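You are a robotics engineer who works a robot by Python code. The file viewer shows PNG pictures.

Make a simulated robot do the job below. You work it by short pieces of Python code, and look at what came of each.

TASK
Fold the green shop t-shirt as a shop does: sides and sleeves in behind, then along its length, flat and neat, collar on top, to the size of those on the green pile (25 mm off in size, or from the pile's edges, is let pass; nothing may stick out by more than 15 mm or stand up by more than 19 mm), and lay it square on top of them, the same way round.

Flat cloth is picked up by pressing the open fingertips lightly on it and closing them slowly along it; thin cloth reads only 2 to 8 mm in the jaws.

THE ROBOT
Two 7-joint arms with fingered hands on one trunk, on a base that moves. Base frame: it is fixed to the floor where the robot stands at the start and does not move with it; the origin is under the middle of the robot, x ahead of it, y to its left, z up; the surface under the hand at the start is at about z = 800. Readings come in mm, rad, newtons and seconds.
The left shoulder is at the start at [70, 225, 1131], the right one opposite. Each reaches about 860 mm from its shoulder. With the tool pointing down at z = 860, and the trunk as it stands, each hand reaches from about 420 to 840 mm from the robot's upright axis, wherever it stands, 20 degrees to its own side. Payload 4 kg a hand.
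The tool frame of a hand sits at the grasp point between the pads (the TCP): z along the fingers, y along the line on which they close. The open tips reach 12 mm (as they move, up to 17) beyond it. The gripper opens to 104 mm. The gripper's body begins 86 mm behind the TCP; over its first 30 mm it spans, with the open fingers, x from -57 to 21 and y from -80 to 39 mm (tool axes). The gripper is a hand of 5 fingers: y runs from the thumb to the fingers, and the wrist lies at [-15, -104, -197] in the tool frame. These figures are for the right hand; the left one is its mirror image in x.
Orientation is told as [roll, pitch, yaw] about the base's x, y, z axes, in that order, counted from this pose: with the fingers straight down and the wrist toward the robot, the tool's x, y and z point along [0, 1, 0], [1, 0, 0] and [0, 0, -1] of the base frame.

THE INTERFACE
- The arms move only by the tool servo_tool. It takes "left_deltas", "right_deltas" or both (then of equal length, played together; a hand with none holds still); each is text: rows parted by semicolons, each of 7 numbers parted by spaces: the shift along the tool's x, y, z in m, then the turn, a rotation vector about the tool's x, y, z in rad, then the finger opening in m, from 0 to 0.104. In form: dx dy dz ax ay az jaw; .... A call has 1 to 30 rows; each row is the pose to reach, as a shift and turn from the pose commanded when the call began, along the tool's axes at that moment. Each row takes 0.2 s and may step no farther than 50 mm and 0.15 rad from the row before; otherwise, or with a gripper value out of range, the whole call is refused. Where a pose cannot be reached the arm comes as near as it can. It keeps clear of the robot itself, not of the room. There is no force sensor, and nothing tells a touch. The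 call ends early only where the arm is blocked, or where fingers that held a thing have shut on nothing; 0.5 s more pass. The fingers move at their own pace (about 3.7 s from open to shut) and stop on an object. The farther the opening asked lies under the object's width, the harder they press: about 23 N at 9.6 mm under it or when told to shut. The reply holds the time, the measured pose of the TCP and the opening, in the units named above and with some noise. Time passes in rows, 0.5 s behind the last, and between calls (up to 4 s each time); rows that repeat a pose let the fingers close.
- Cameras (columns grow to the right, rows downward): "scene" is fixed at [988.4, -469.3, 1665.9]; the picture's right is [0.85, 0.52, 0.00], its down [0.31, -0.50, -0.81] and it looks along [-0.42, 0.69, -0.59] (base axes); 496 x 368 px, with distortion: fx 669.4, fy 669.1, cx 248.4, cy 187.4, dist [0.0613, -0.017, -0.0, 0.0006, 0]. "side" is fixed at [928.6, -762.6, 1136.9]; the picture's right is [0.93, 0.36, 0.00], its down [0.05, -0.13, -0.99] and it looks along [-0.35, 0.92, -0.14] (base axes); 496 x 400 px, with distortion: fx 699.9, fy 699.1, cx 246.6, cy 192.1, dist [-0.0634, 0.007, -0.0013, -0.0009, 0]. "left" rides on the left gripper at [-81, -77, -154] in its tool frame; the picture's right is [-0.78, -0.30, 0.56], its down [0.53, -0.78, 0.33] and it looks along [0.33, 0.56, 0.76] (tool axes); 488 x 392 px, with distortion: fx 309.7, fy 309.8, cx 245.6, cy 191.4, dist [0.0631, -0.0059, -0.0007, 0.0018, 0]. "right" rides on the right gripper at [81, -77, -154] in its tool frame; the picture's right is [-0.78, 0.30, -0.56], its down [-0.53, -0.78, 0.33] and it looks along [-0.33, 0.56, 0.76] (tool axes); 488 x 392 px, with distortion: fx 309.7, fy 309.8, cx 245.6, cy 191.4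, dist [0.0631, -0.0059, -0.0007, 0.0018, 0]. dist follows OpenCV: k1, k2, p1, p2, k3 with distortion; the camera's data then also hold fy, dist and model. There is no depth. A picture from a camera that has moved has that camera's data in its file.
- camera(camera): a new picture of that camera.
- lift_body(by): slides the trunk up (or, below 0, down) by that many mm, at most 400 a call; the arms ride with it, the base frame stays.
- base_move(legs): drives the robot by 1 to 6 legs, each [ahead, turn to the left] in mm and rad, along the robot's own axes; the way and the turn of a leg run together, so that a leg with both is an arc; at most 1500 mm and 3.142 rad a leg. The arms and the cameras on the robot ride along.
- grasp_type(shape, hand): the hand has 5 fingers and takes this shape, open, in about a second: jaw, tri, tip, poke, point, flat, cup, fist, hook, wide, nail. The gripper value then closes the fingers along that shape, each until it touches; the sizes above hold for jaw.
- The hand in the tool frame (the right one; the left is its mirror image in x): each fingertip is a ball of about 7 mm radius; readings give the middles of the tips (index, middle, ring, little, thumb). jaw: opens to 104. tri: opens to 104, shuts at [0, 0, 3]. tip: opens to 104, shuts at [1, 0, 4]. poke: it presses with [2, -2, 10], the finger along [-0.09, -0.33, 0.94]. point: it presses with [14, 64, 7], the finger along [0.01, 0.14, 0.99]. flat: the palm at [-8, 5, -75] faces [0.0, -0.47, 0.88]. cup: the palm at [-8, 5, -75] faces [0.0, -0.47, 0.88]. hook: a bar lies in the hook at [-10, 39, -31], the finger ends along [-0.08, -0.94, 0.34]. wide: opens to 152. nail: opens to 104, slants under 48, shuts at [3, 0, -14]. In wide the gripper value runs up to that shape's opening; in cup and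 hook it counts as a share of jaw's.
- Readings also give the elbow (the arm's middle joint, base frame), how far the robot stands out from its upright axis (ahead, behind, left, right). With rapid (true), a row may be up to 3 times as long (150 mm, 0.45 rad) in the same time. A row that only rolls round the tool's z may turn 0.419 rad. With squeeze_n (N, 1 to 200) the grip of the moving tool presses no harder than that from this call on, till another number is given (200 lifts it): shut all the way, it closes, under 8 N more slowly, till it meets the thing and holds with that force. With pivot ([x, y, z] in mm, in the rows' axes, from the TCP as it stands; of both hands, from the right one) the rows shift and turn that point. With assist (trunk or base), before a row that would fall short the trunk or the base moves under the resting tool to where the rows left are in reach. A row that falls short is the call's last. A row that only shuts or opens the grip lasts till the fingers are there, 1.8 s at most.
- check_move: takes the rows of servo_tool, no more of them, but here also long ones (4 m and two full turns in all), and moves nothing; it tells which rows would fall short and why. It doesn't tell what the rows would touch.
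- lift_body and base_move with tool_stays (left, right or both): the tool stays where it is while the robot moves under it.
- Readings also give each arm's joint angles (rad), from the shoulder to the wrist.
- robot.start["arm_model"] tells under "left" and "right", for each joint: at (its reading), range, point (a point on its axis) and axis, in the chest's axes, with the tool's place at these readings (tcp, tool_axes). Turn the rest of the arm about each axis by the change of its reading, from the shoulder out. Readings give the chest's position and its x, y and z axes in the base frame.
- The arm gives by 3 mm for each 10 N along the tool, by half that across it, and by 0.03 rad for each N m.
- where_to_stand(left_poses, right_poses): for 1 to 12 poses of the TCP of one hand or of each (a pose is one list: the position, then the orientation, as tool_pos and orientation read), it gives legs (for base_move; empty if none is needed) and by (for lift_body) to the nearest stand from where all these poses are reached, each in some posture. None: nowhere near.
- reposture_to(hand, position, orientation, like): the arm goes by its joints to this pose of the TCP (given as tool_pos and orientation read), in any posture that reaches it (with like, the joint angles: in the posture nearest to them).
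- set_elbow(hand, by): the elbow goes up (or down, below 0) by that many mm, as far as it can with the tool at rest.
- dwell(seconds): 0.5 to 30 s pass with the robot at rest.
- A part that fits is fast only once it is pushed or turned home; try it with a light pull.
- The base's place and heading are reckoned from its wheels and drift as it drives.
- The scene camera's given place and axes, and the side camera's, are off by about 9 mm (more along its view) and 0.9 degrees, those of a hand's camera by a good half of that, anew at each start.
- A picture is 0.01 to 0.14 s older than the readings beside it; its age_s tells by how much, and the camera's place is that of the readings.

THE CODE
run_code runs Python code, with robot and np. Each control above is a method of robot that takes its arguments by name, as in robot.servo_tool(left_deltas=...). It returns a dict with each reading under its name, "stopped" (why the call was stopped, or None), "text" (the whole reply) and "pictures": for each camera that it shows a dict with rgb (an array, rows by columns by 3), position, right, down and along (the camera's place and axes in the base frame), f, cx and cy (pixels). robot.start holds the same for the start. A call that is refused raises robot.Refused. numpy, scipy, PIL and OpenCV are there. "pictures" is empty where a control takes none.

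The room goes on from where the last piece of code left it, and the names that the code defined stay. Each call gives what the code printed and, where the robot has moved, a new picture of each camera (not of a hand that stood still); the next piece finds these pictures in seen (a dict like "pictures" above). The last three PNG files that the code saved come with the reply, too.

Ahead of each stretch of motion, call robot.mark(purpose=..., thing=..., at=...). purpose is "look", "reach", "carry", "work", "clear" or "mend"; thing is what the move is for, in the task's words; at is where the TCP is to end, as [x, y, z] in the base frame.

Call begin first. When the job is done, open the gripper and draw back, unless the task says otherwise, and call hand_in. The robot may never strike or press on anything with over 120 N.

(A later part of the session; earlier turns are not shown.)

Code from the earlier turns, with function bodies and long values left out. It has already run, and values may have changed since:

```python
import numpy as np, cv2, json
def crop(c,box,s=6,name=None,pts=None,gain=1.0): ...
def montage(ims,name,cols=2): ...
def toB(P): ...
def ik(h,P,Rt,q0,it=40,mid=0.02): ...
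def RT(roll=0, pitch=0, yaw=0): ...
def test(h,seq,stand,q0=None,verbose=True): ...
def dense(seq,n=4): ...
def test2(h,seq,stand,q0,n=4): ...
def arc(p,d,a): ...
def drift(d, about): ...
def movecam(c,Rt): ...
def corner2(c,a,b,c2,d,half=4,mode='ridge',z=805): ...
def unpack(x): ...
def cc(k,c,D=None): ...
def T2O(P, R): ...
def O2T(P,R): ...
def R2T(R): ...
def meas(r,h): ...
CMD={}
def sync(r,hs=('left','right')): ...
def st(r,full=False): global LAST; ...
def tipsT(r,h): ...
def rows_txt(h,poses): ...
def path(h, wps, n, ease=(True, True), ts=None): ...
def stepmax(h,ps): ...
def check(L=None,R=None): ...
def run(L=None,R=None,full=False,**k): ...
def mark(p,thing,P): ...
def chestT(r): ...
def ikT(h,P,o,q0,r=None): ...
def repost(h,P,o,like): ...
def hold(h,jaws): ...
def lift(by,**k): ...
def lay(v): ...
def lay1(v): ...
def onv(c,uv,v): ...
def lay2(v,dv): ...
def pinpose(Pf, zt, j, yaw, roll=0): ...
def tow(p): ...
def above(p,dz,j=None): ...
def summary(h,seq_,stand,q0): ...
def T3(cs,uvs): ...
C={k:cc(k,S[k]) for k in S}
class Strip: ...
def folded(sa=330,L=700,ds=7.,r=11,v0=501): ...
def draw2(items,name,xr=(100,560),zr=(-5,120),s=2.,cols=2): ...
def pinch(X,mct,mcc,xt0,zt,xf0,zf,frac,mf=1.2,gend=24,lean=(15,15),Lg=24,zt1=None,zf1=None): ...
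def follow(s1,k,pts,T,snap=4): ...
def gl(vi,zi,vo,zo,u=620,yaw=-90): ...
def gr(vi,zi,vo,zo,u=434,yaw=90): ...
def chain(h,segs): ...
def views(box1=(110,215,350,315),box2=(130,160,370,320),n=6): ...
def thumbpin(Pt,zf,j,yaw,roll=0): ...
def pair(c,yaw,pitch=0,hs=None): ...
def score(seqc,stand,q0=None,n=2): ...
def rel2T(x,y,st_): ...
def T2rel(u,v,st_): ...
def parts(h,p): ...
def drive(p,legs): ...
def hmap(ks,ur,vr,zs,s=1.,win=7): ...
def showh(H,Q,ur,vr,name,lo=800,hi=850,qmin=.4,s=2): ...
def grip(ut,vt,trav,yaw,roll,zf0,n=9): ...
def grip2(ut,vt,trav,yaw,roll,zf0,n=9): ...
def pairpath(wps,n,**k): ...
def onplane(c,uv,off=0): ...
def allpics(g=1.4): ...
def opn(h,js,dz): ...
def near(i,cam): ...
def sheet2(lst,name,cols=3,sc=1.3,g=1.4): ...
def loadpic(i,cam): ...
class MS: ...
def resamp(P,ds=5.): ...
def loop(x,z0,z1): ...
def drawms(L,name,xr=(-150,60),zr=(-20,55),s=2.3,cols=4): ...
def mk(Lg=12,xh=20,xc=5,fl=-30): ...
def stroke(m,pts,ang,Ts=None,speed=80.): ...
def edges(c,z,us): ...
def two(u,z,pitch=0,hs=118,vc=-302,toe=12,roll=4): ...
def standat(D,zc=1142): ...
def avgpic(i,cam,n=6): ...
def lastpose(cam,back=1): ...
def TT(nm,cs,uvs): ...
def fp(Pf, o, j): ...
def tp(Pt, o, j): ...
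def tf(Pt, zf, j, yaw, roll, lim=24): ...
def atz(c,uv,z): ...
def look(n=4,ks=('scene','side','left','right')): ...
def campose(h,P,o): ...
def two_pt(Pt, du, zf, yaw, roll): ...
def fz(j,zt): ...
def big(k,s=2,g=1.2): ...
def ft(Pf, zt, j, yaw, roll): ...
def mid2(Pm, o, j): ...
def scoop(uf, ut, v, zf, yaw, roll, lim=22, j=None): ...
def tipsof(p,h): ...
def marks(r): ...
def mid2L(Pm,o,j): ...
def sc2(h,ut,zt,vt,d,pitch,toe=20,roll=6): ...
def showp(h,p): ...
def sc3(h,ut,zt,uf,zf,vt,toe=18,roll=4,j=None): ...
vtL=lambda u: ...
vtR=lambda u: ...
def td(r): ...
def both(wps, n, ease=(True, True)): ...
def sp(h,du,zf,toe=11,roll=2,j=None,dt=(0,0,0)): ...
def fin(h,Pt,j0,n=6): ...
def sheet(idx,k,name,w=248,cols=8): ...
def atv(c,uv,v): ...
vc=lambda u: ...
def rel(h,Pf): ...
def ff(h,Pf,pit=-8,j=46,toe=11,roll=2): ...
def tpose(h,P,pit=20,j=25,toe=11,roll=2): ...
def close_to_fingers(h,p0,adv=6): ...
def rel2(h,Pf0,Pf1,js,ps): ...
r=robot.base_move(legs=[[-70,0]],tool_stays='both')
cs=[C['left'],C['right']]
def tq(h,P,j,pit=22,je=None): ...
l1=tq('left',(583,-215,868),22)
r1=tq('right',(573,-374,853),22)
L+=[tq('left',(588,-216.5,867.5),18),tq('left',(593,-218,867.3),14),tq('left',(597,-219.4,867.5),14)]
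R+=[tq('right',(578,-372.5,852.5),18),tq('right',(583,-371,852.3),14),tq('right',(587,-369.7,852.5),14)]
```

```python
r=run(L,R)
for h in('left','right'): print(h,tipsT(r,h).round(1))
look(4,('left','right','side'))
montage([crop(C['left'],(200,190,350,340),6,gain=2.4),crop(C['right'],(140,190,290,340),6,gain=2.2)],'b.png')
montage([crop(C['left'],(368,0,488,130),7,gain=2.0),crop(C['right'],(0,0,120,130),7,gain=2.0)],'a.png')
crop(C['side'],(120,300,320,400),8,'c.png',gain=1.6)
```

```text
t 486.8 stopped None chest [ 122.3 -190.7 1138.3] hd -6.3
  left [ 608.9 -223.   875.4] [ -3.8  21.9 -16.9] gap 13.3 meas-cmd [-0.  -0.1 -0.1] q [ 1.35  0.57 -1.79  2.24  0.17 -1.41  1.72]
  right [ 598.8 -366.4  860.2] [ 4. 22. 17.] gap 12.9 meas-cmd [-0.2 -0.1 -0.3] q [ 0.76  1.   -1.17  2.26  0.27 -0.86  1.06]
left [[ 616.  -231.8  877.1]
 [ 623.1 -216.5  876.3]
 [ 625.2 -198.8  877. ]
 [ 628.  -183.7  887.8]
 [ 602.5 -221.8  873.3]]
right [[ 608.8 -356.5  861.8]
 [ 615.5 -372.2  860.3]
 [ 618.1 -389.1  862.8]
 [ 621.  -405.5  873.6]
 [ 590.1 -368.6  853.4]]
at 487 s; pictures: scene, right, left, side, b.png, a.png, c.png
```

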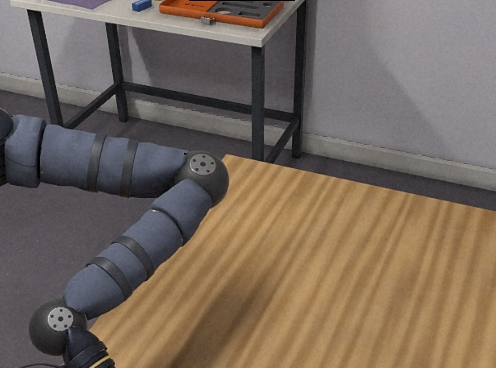

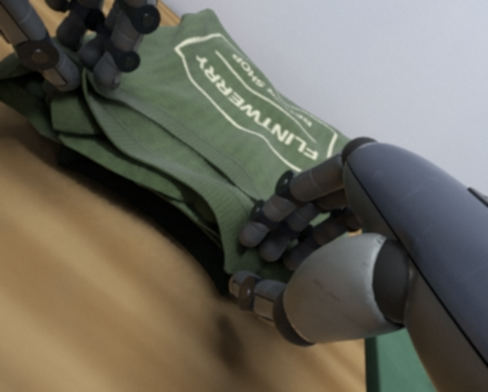

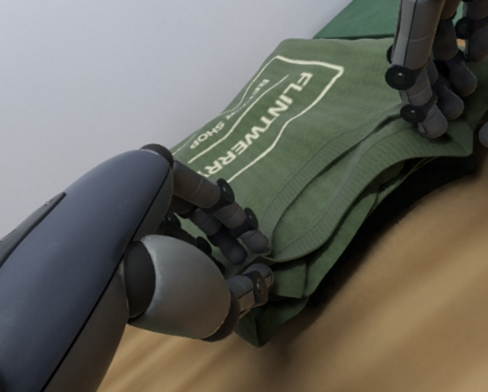

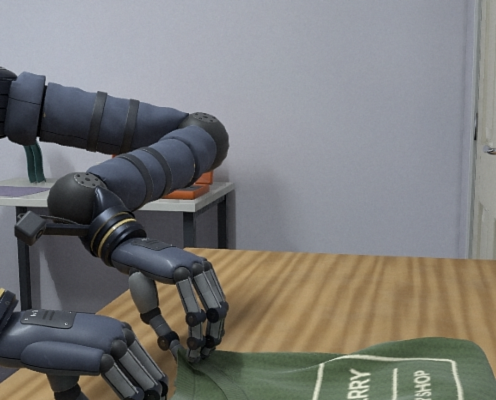

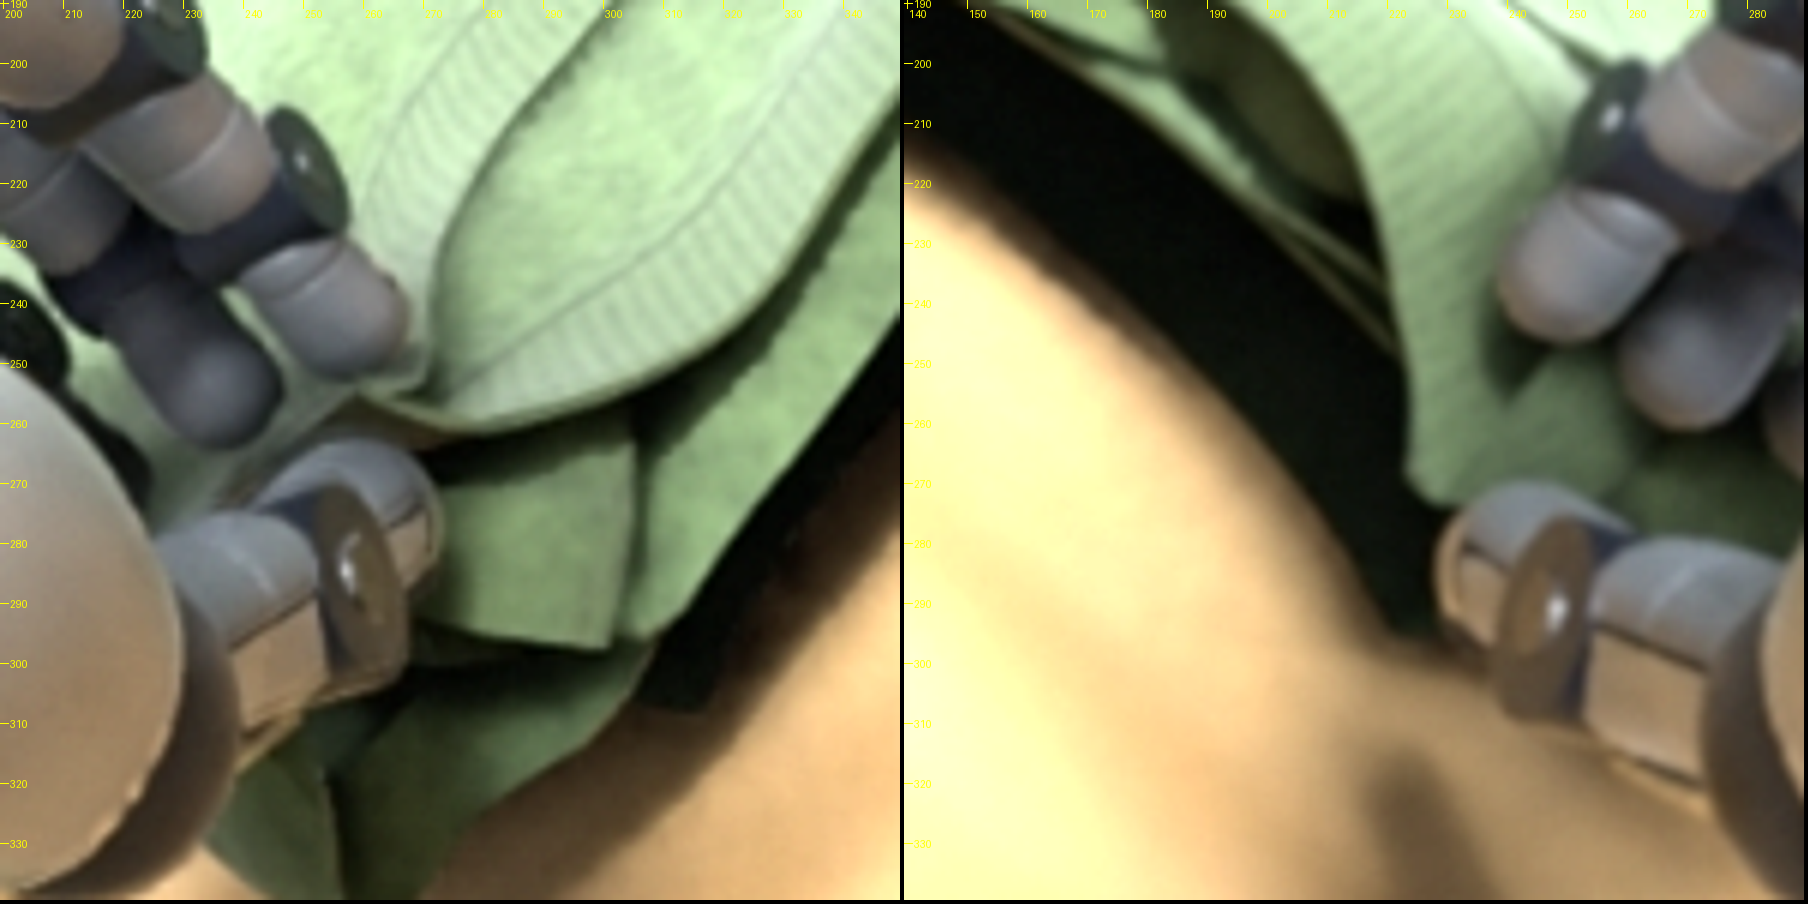

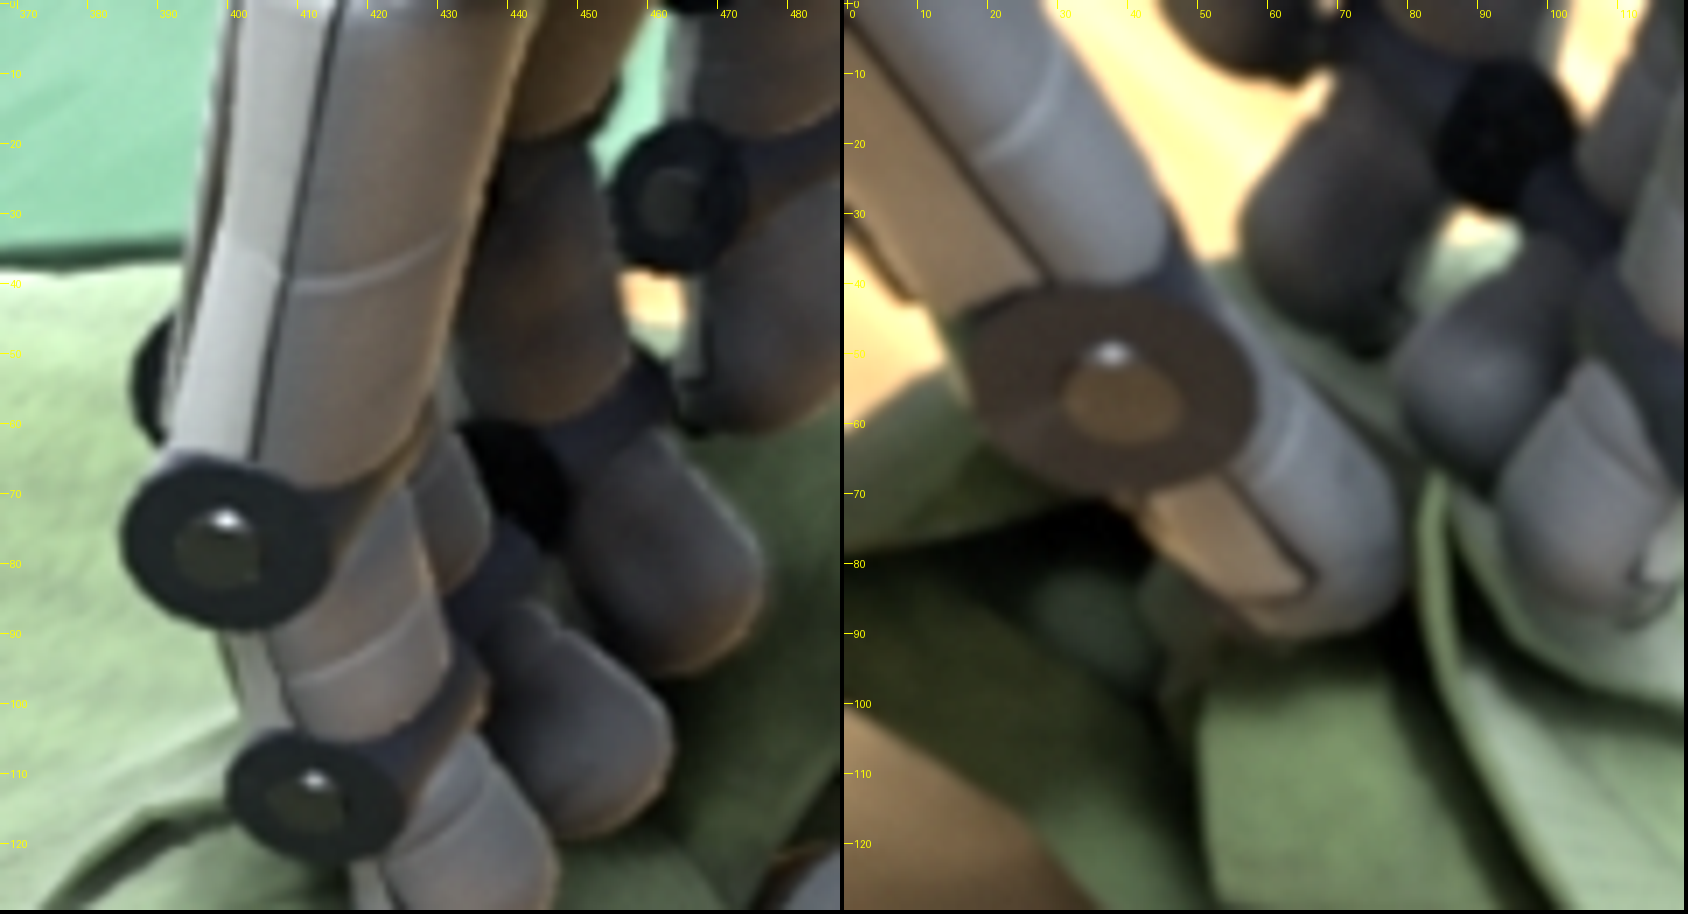

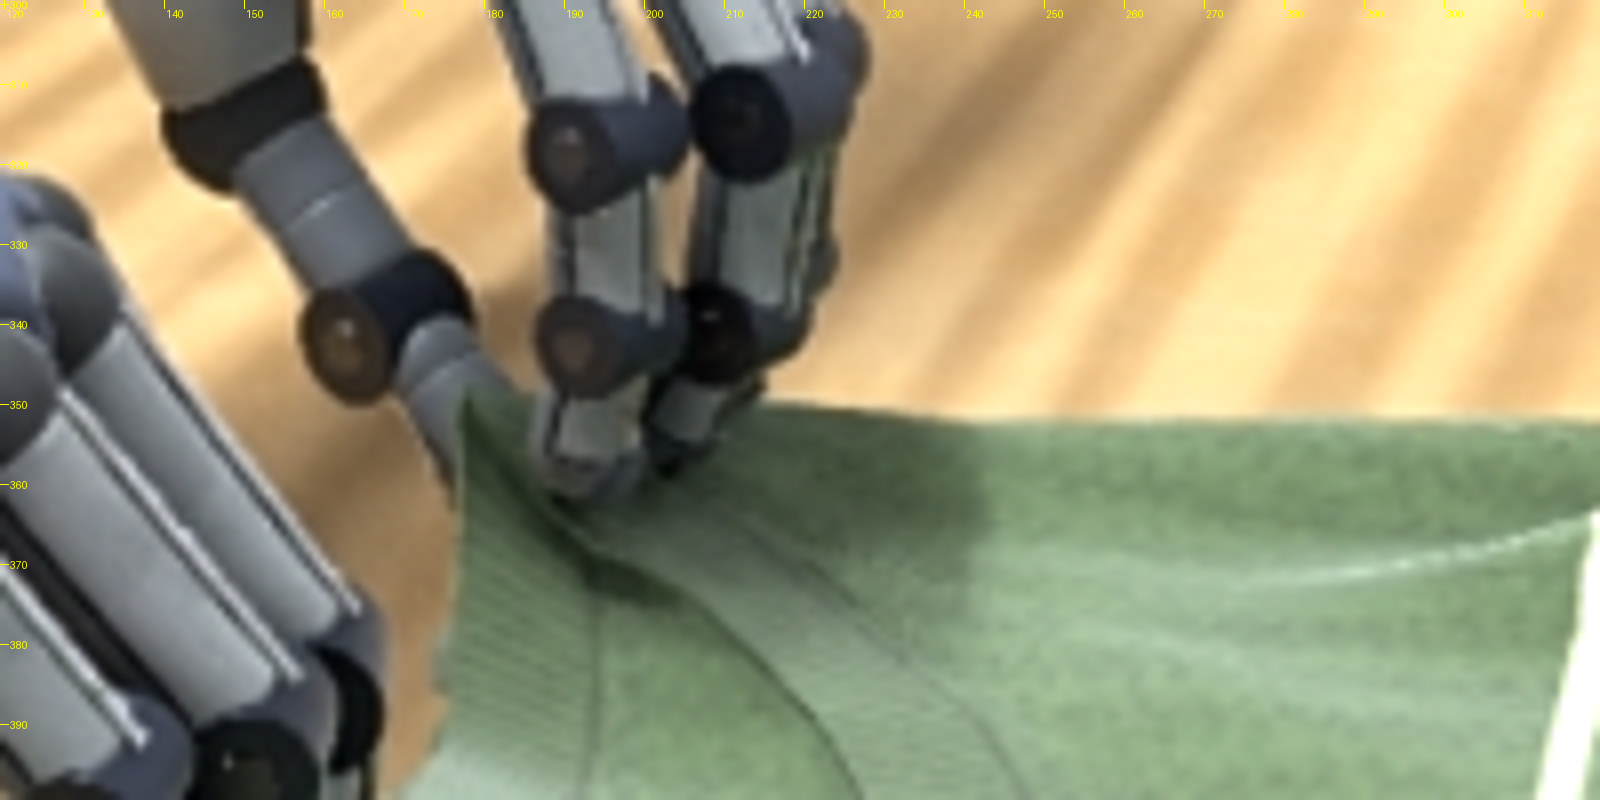

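```python
crop(C['left'],(408,100,488,190),10,'a.png',gain=2.4)
cs=[C['left'],C['right']]
TT('neckR',cs,[(471,153),(224.5,271)])
TT('neckL',cs,[(258,256),(84,68)])
```

```text
neckR [ 592.5 -358.7  844.5] [[-0.0, -0.0], [-0.0, 0.0]]
neckL [ 603.6 -228.6  879.6] [[-0.3, -0.7], [-0.8, 0.4]]
at 487 s; pictures: a.png
```

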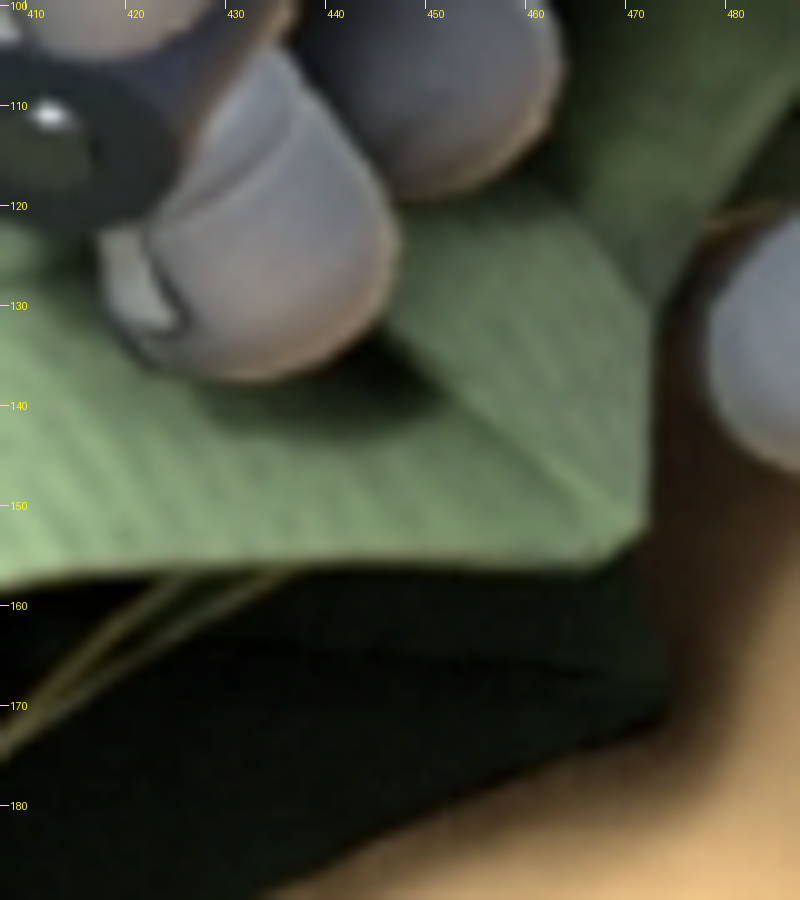

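```python
P,R_,_=CMD['left']; fw=np.array([np.cos(np.radians(17)),-np.sin(np.radians(17)),0])
L=[(P+fw*2+[0,-1,-.5],R_,14.),(P+fw*4+[0,-2,-1],R_,14.),(P+fw*5.5+[0,-2.5,-1],R_,0.)]+[(P+fw*6+[0,-2.5,-.5],R_,0.)]*9
R=[tq('right',(583,-370.5,853),19,24),tq('right',(579,-371.5,853.5),24,27),tq('right',(576,-372,853.5),27,30),tq('right',(575,-372,853),27,33),tq('right',(575,-372,852),27,34),
   tq('right',(578,-371,851),27,34),tq('right',(583,-369.5,851),27,34),tq('right',(587,-368.3,851.3),27,33),tq('right',(590,-367.5,852),27,32),tq('right',(591,-367.2,853),27,31),tq('right',(591.5,-367,854),27,30),tq('right',(591.5,-367,854),27,30)]
for p in R[3::2]: showp('right',p)
check(L,R)
r=run(L,R)
for h in('left','right'): print(h,tipsT(r,h).round(1))
print(td(r))
look(4,('left','right','side'))
montage([crop(C['left'],(200,190,350,340),6,gain=2.4),crop(C['right'],(140,190,290,340),6,gain=2.2)],'b.png')
montage([crop(C['left'],(368,60,488,190),7,gain=2.0),crop(C['right'],(0,30,120,160),7,gain=2.0)],'a.png')
crop(C['side'],(120,300,320,400),8,'c.png',gain=1.6)
```

```text
right [ 590.4 -367.5  866.8] 27.0 idx [ 607.2 -355.8  875.4] mid [ 612.8 -371.8  874.4] th [ 575. -372.  853.]
right [ 593.2 -366.6  865.1] 27.0 idx [ 609.8 -354.9  874. ] mid [ 615.4 -371.   873. ] th [ 578. -371.  851.]
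right [ 602.4 -363.8  865.1] 27.0 idx [ 619.2 -352.1  873.7] mid [ 624.8 -368.1  872.7] th [ 587.  -368.3  851.3]
right [ 606.9 -362.5  866.2] 27.0 idx [ 623.9 -350.8  874.1] mid [ 629.5 -366.8  873.1] th [ 591.  -367.2  853. ]
right [ 607.6 -362.3  866.9] 27.0 idx [ 624.8 -350.5  874.5] mid [ 630.3 -366.5  873.5] th [ 591.5 -367.   854. ]
left 12 rows, max step 2.5 mm 0.000 rad
right 12 rows, max step 5.2 mm 0.052 rad
every row is in reach
left fingertips at the last pose, as now bent (base frame): [[657.0, -127.0, 877.0], [661.0, -110.0, 876.0], [659.0, -93.0, 875.0], [659.0, -77.0, 887.0], [639.0, -119.0, 870.0]]
right fingertips at the last pose, as now bent (base frame): [[673.0, -242.0, 871.0], [681.0, -257.0, 870.0], [689.0, -273.0, 873.0], [691.0, -288.0, 883.0], [653.0, -259.0, 857.0]]
t 489.8 stopped None chest [ 122.3 -190.7 1138.2] hd -6.3
  left [ 614.6 -226.9  875. ] [ -3.8  21.9 -17. ] gap 3.0 meas-cmd [-0.   0.2 -0. ] q [ 1.35  0.56 -1.78  2.21  0.17 -1.4   1.71]
  right [ 607.2 -361.8  866.5] [ 3.7 30.  17.2] gap 25.2 meas-cmd [-0.4  0.5 -0.4] q [ 0.68  1.   -1.14  2.26  0.03 -0.78  1.18]
left [[ 620.7 -236.4  874.5]
 [ 626.9 -219.1  873.8]
 [ 626.9 -201.6  872.9]
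 [ 629.1 -185.4  885.7]
 [ 609.9 -226.7  871. ]]
right [[ 623.5 -349.8  873.9]
 [ 629.3 -365.7  872.7]
 [ 634.2 -383.1  875.8]
 [ 634.8 -398.4  885.4]
 [ 590.1 -366.7  852.8]]
[14.9, 43.0]
at 490 s; pictures: scene, right, left, side, b.png, a.png, c.png
```

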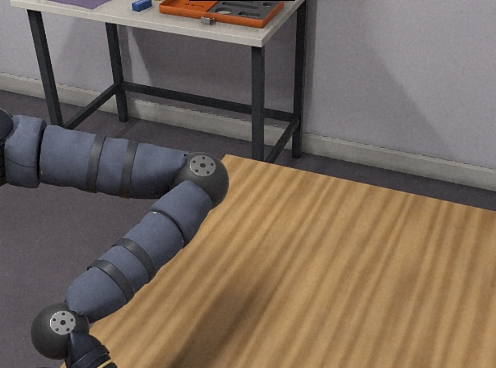

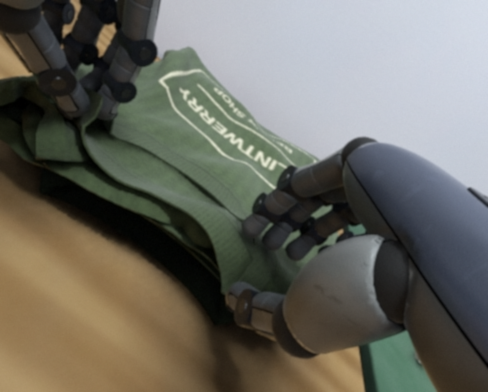

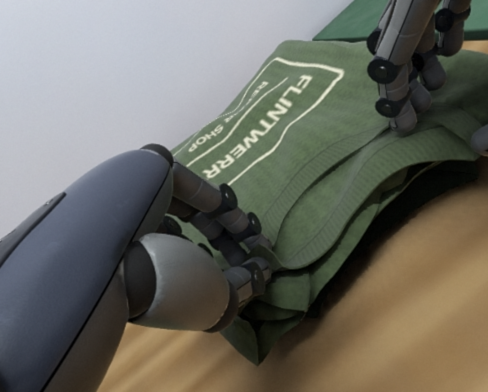

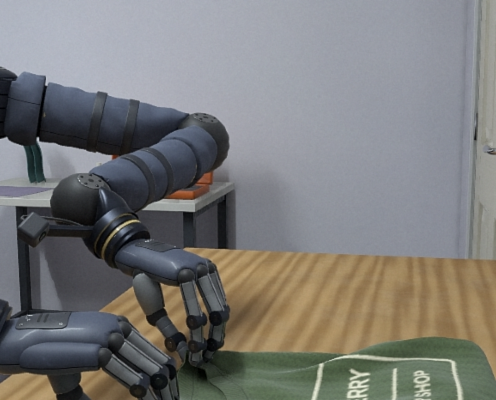

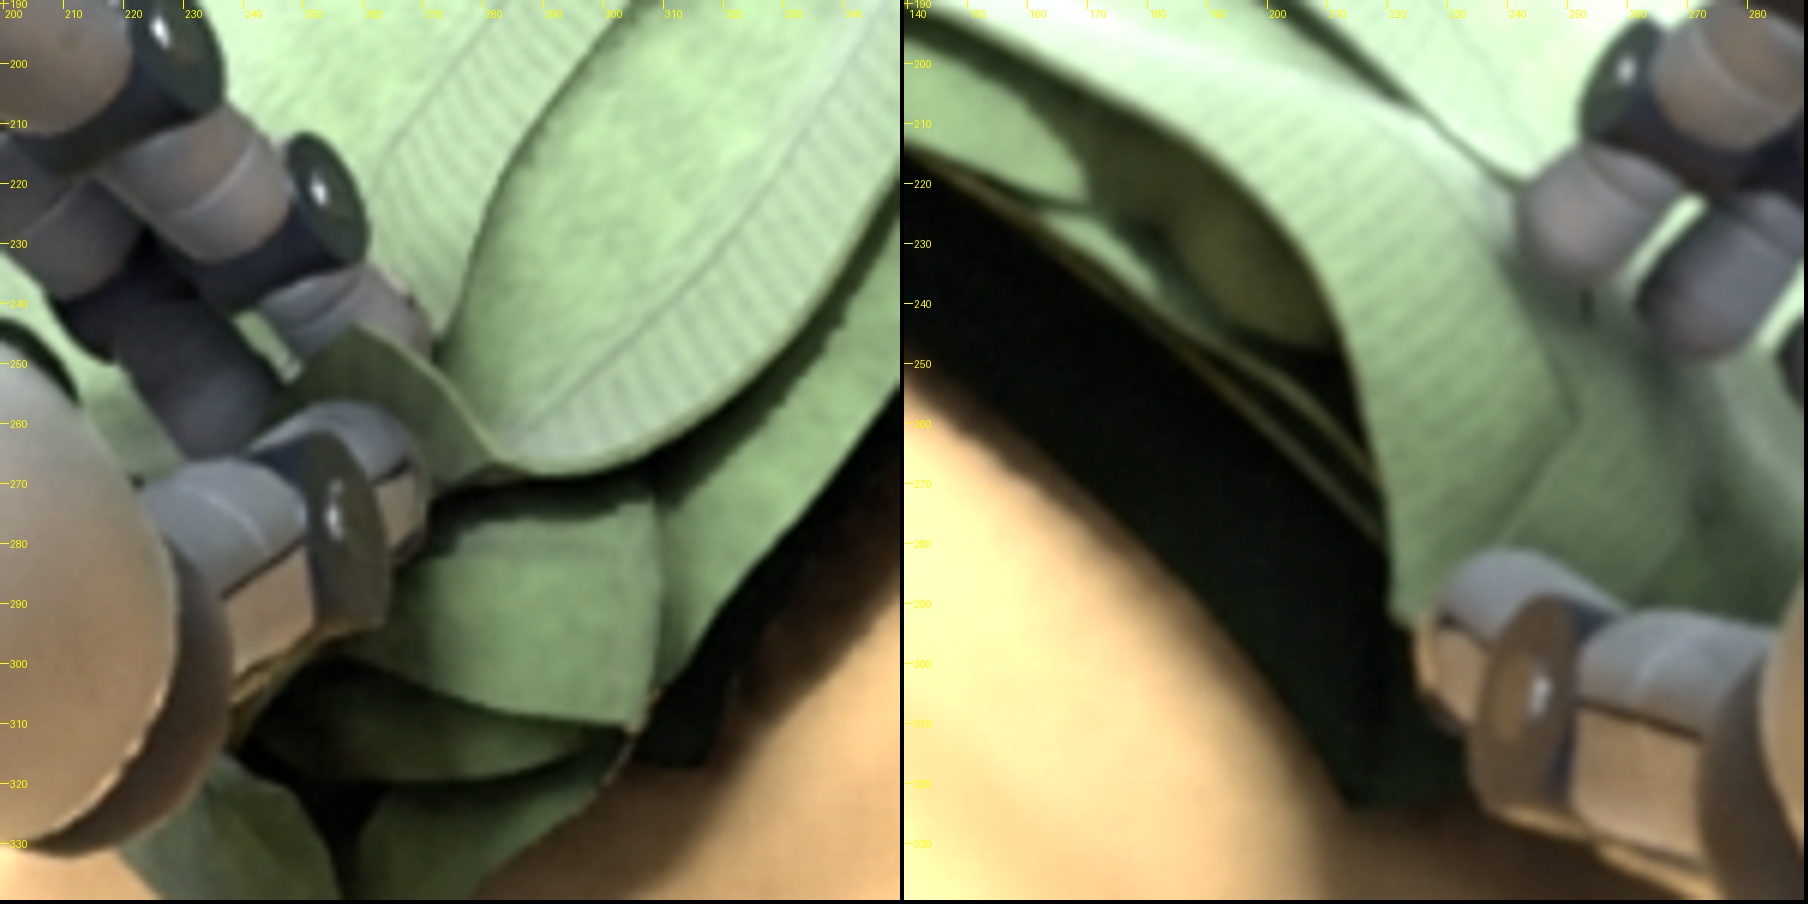

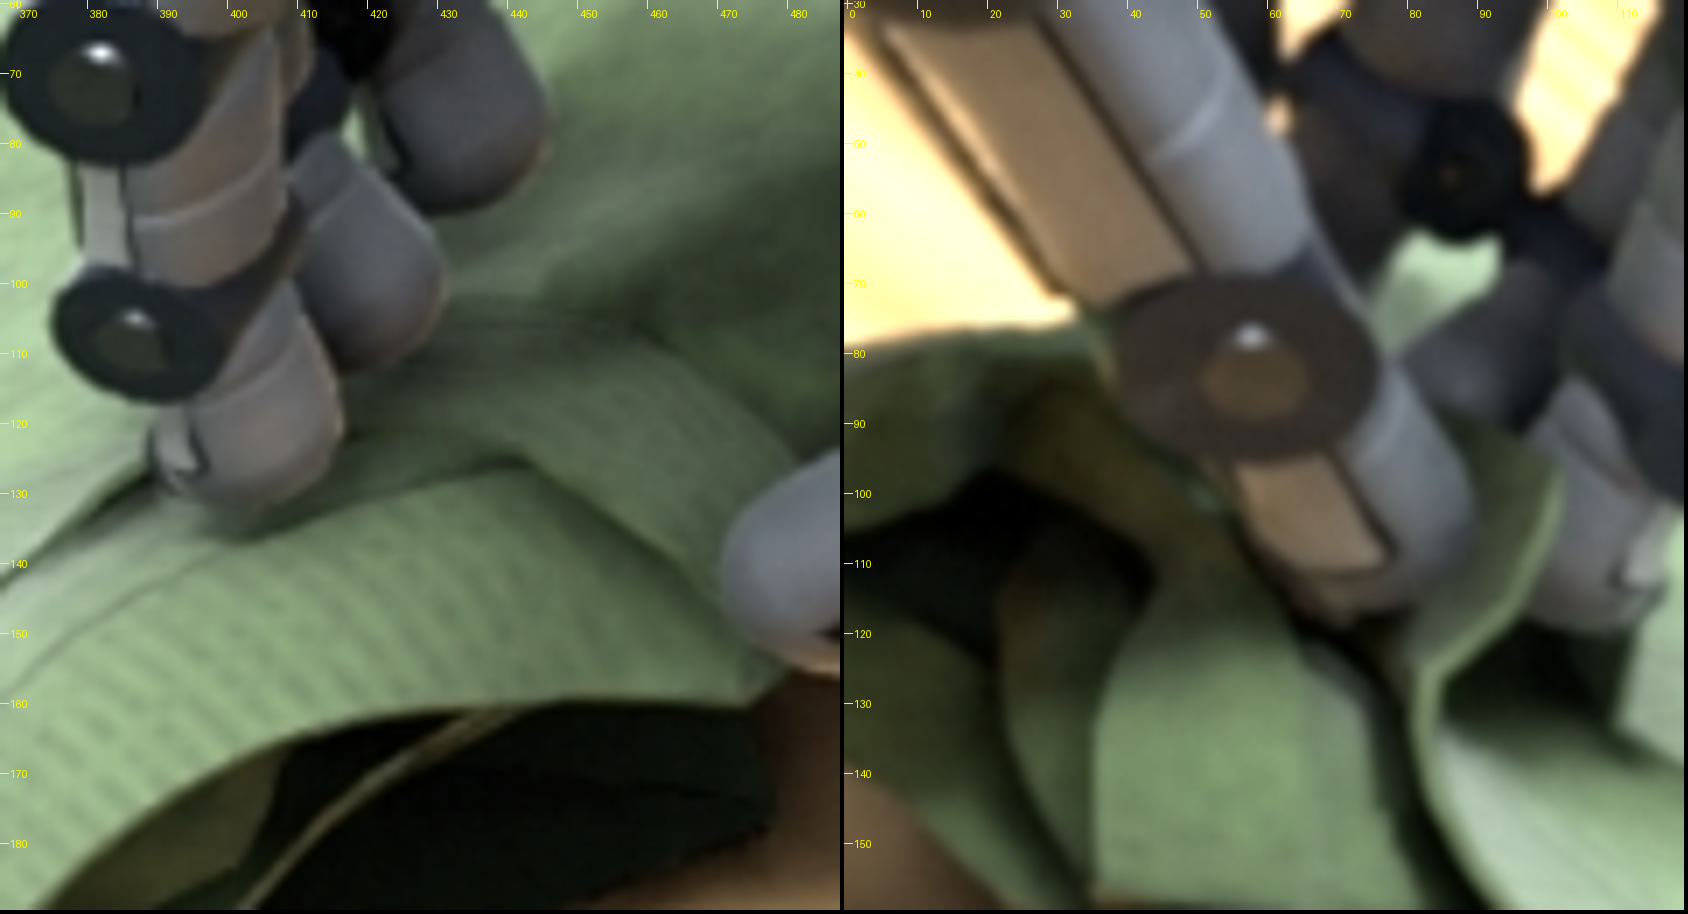

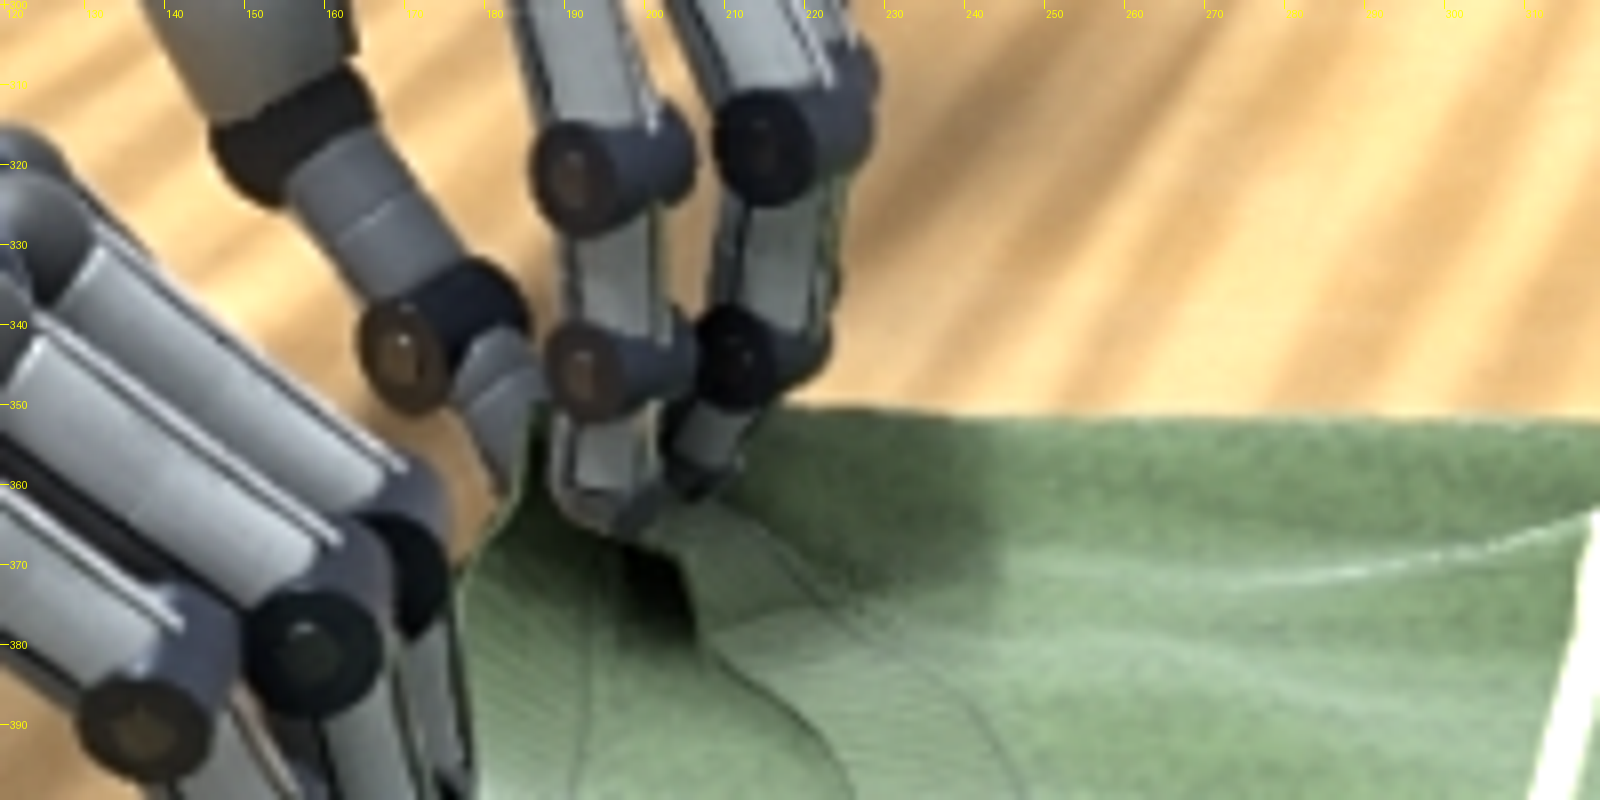

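```python
cs=[C['left'],C['right']]
TT('neckR',cs,[(474,160.5),(220.5,291)])
def t2(Pt,du,zf,j=None):
    p=two_pt(np.array(Pt,float),du,zf,17,4); return (p[0],p[1],p[2] if j is None else j)
R=[t2((585,-368,851.5),41,874),t2((580,-368.5,848),44,873.5),t2((577,-369,843),47,872.5),t2((576,-369,837.5),49.5,870.5),t2((577,-368.5,834),51,868.5),t2((582,-367.5,833),51,868),t2((588,-366.5,833),51,868),
   t2((593,-365.5,834),50,868.5),t2((595.5,-365,838),47,869.5),t2((596.5,-365,843),44,870.5),t2((597,-365,848),41,871.5)]
for p in R: print(p[0].round(1),R2T(p[1]).round(1),round(p[2],1))
check(None,R)
```

```text
neckR [ 592.2 -357.8  845.9] [[-0.2, -0.6], [-0.6, 0.3]]
[ 603.  -362.7  865.7] [ 4.  30.2 17. ] 31.8
[ 599.4 -362.8  863.6] [ 4.  31.4 17. ] 35.9
[ 597.8 -362.9  860.6] [ 4.  33.3 17. ] 40.5
[ 597.9 -362.5  856.8] [ 4.  34.8 17. ] 44.5
[ 599.6 -361.8  854. ] [ 4.  35.1 17. ] 46.6
[ 604.6 -360.8  853.2] [ 4.  35.5 17. ] 46.9
[ 610.6 -359.8  853.2] [ 4.  35.5 17. ] 46.9
[ 615.1 -358.9  854. ] [ 4.  35.7 17. ] 45.7
[ 616.2 -358.9  856.5] [ 4. 35. 17.] 41.6
[ 615.8 -359.3  859.6] [ 4.  33.3 17. ] 36.9
[ 615.  -359.7  862.7] [ 4.  31.3 17. ] 32.3
right 11 rows, max step 6.1 mm 0.035 rad
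every row is in reach
right fingertips at the last pose, as now bent (base frame): [[685.0, -236.0, 870.0], [694.0, -250.0, 870.0], [700.0, -267.0, 872.0], [703.0, -282.0, 883.0], [655.0, -258.0, 849.0]]
at 490 s; pictures: scene, side
```

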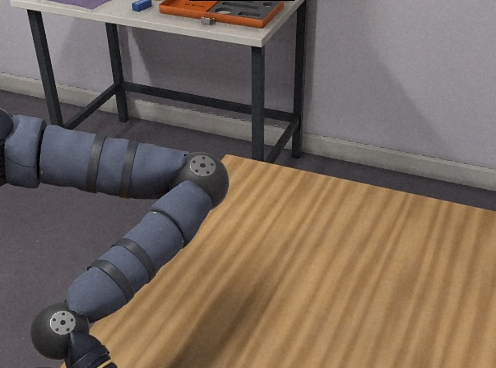

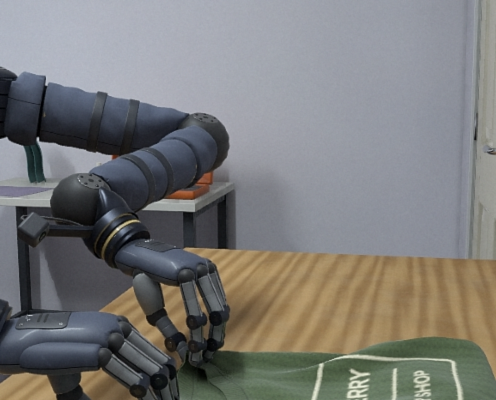

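```python
R=[t2((585,-368,851.5),41,874),t2((580,-368,848),44,873.5),t2((577,-368,843),47,872.5),t2((576,-368,837.5),49.5,870.5),t2((577,-367.5,834),51,868.5),t2((582,-366.5,833),51,868),t2((588,-365.5,833),51,868),
   t2((594,-364.5,834),50,868.5),t2((597.5,-364,838),47,869.5),t2((598.5,-364,843),44,870.5),t2((599,-364,848),41,871.5),t2((599,-364,852),38,872.5)]
r=run(None,R)
for h in('left','right'): print(h,tipsT(r,h).round(1))
look(4,('left','right'))
montage([crop(C['left'],(368,80,488,210),7,gain=2.2),crop(C['right'],(160,190,290,320),7,gain=2.2)],'a.png')
```

```text
t 492.6 stopped None chest [ 122.2 -190.8 1138.2] hd -6.3
  left [ 614.5 -226.8  875. ] [ -3.8  21.9 -17. ] gap 3.0 meas-cmd [-0.1  0.2 -0. ] q [ 1.35  0.56 -1.78  2.21  0.17 -1.4   1.71]
  right [ 615.5 -359.5  865.3] [ 3.7 30.1 17.2] gap 30.0 meas-cmd [-0.1 -0.3  0.1] q [ 0.69  0.97 -1.14  2.23  0.04 -0.77  1.16]
left [[ 620.6 -236.4  874.5]
 [ 626.8 -219.1  873.8]
 [ 626.8 -201.6  872.9]
 [ 629.  -185.4  885.7]
 [ 609.8 -226.7  871. ]]
right [[ 631.8 -348.3  872.5]
 [ 640.4 -362.9  873.5]
 [ 641.2 -380.9  873.7]
 [ 641.6 -396.4  883.9]
 [ 599.  -364.9  853.3]]
at 493 s; pictures: scene, right, side, a.png
```

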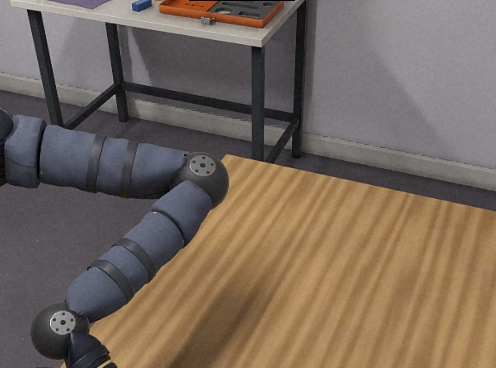

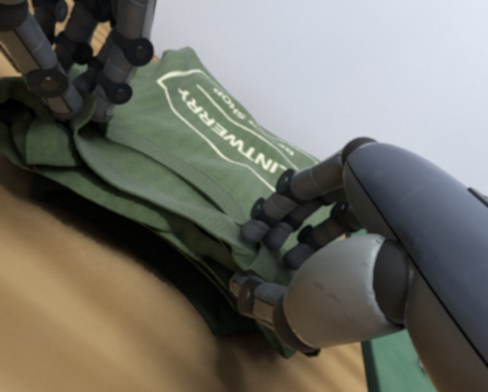

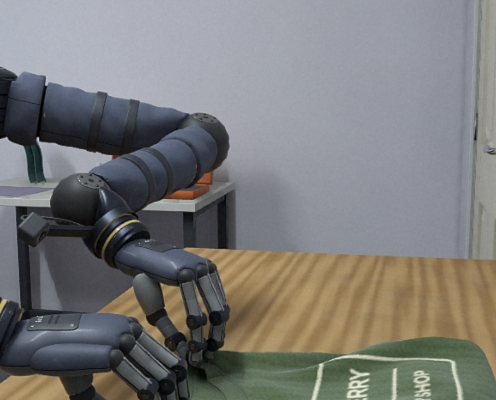

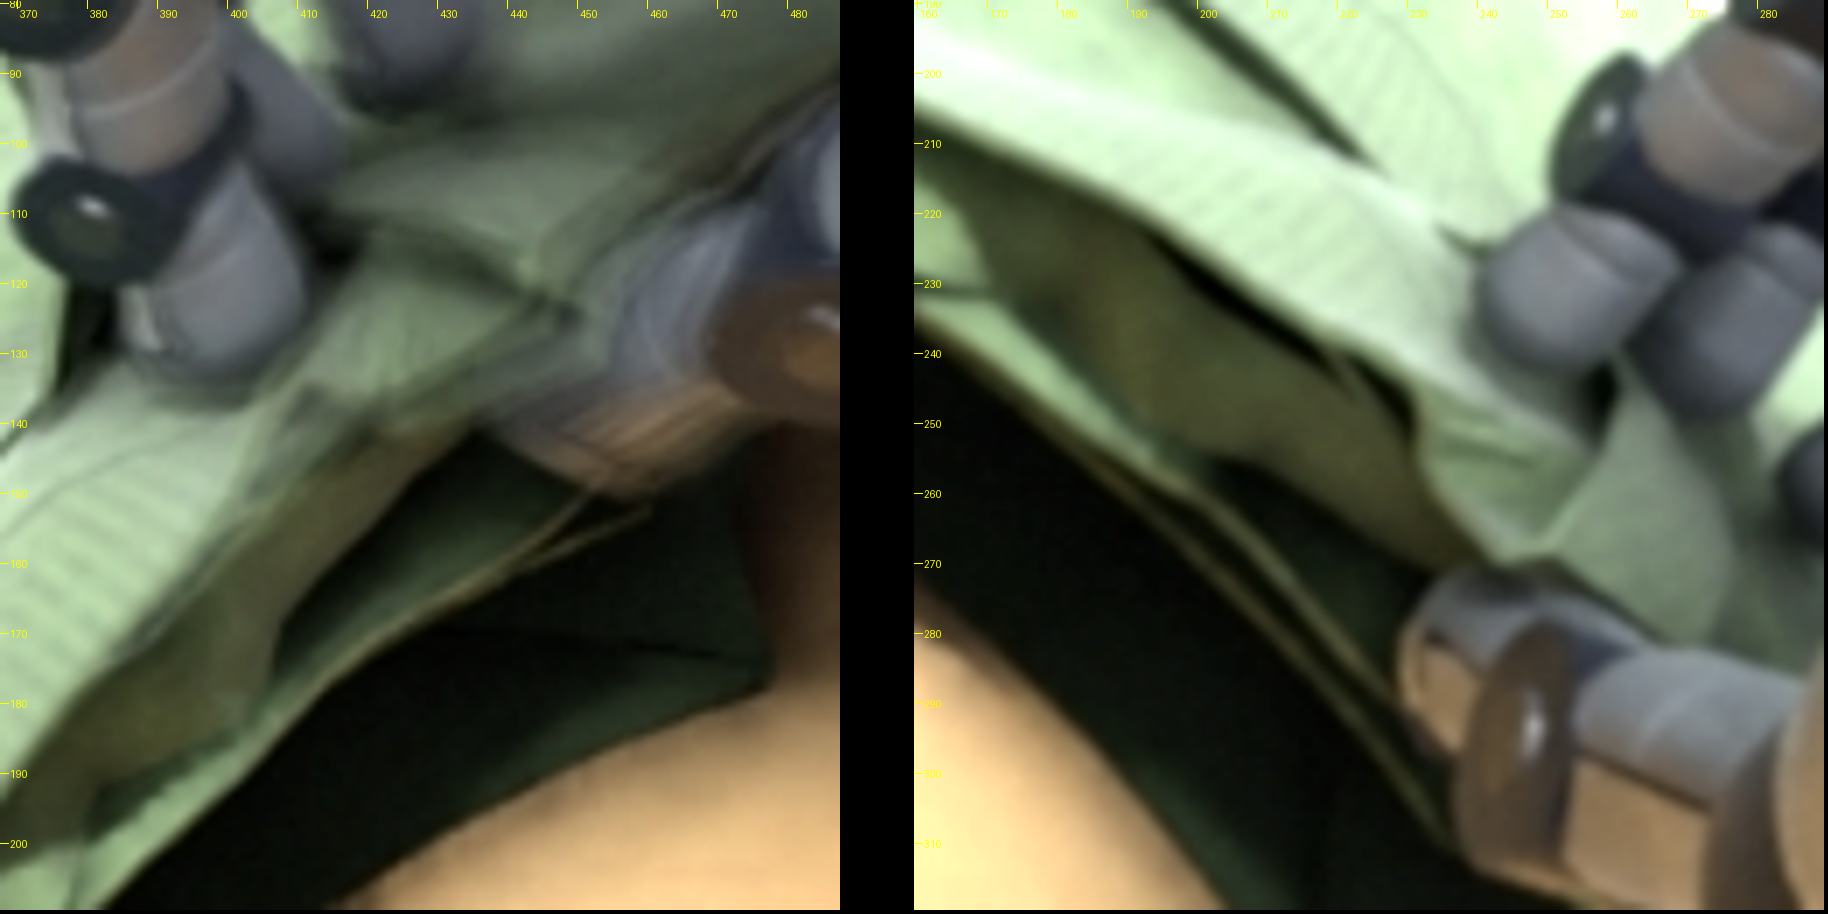

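```python
look(4,('left','right'))
montage([crop(C['left'],(368,80,488,210),7,gain=2.6),crop(C['right'],(160,190,290,320),7,gain=2.6)],'a.png')
r=robot.dwell(seconds=0.5); print(tipsT(r,'right').round(1), np.array(r['right_fingertips']))
```

```text
[[ 628.3 -349.2  870.6]
 [ 638.2 -363.7  871.8]
 [ 635.1 -382.5  870.6]
 [ 636.3 -398.   880.7]
 [ 603.4 -363.1  856.4]] [[  5.9  15.8   3.4]
 [-11.   20.8   3.8]
 [-27.8  12.8  -0.5]
 [-42.2  14.9 -11.9]
 [  0.1 -15.5   1.3]]
at 494 s; pictures: scene, side, a.png
```

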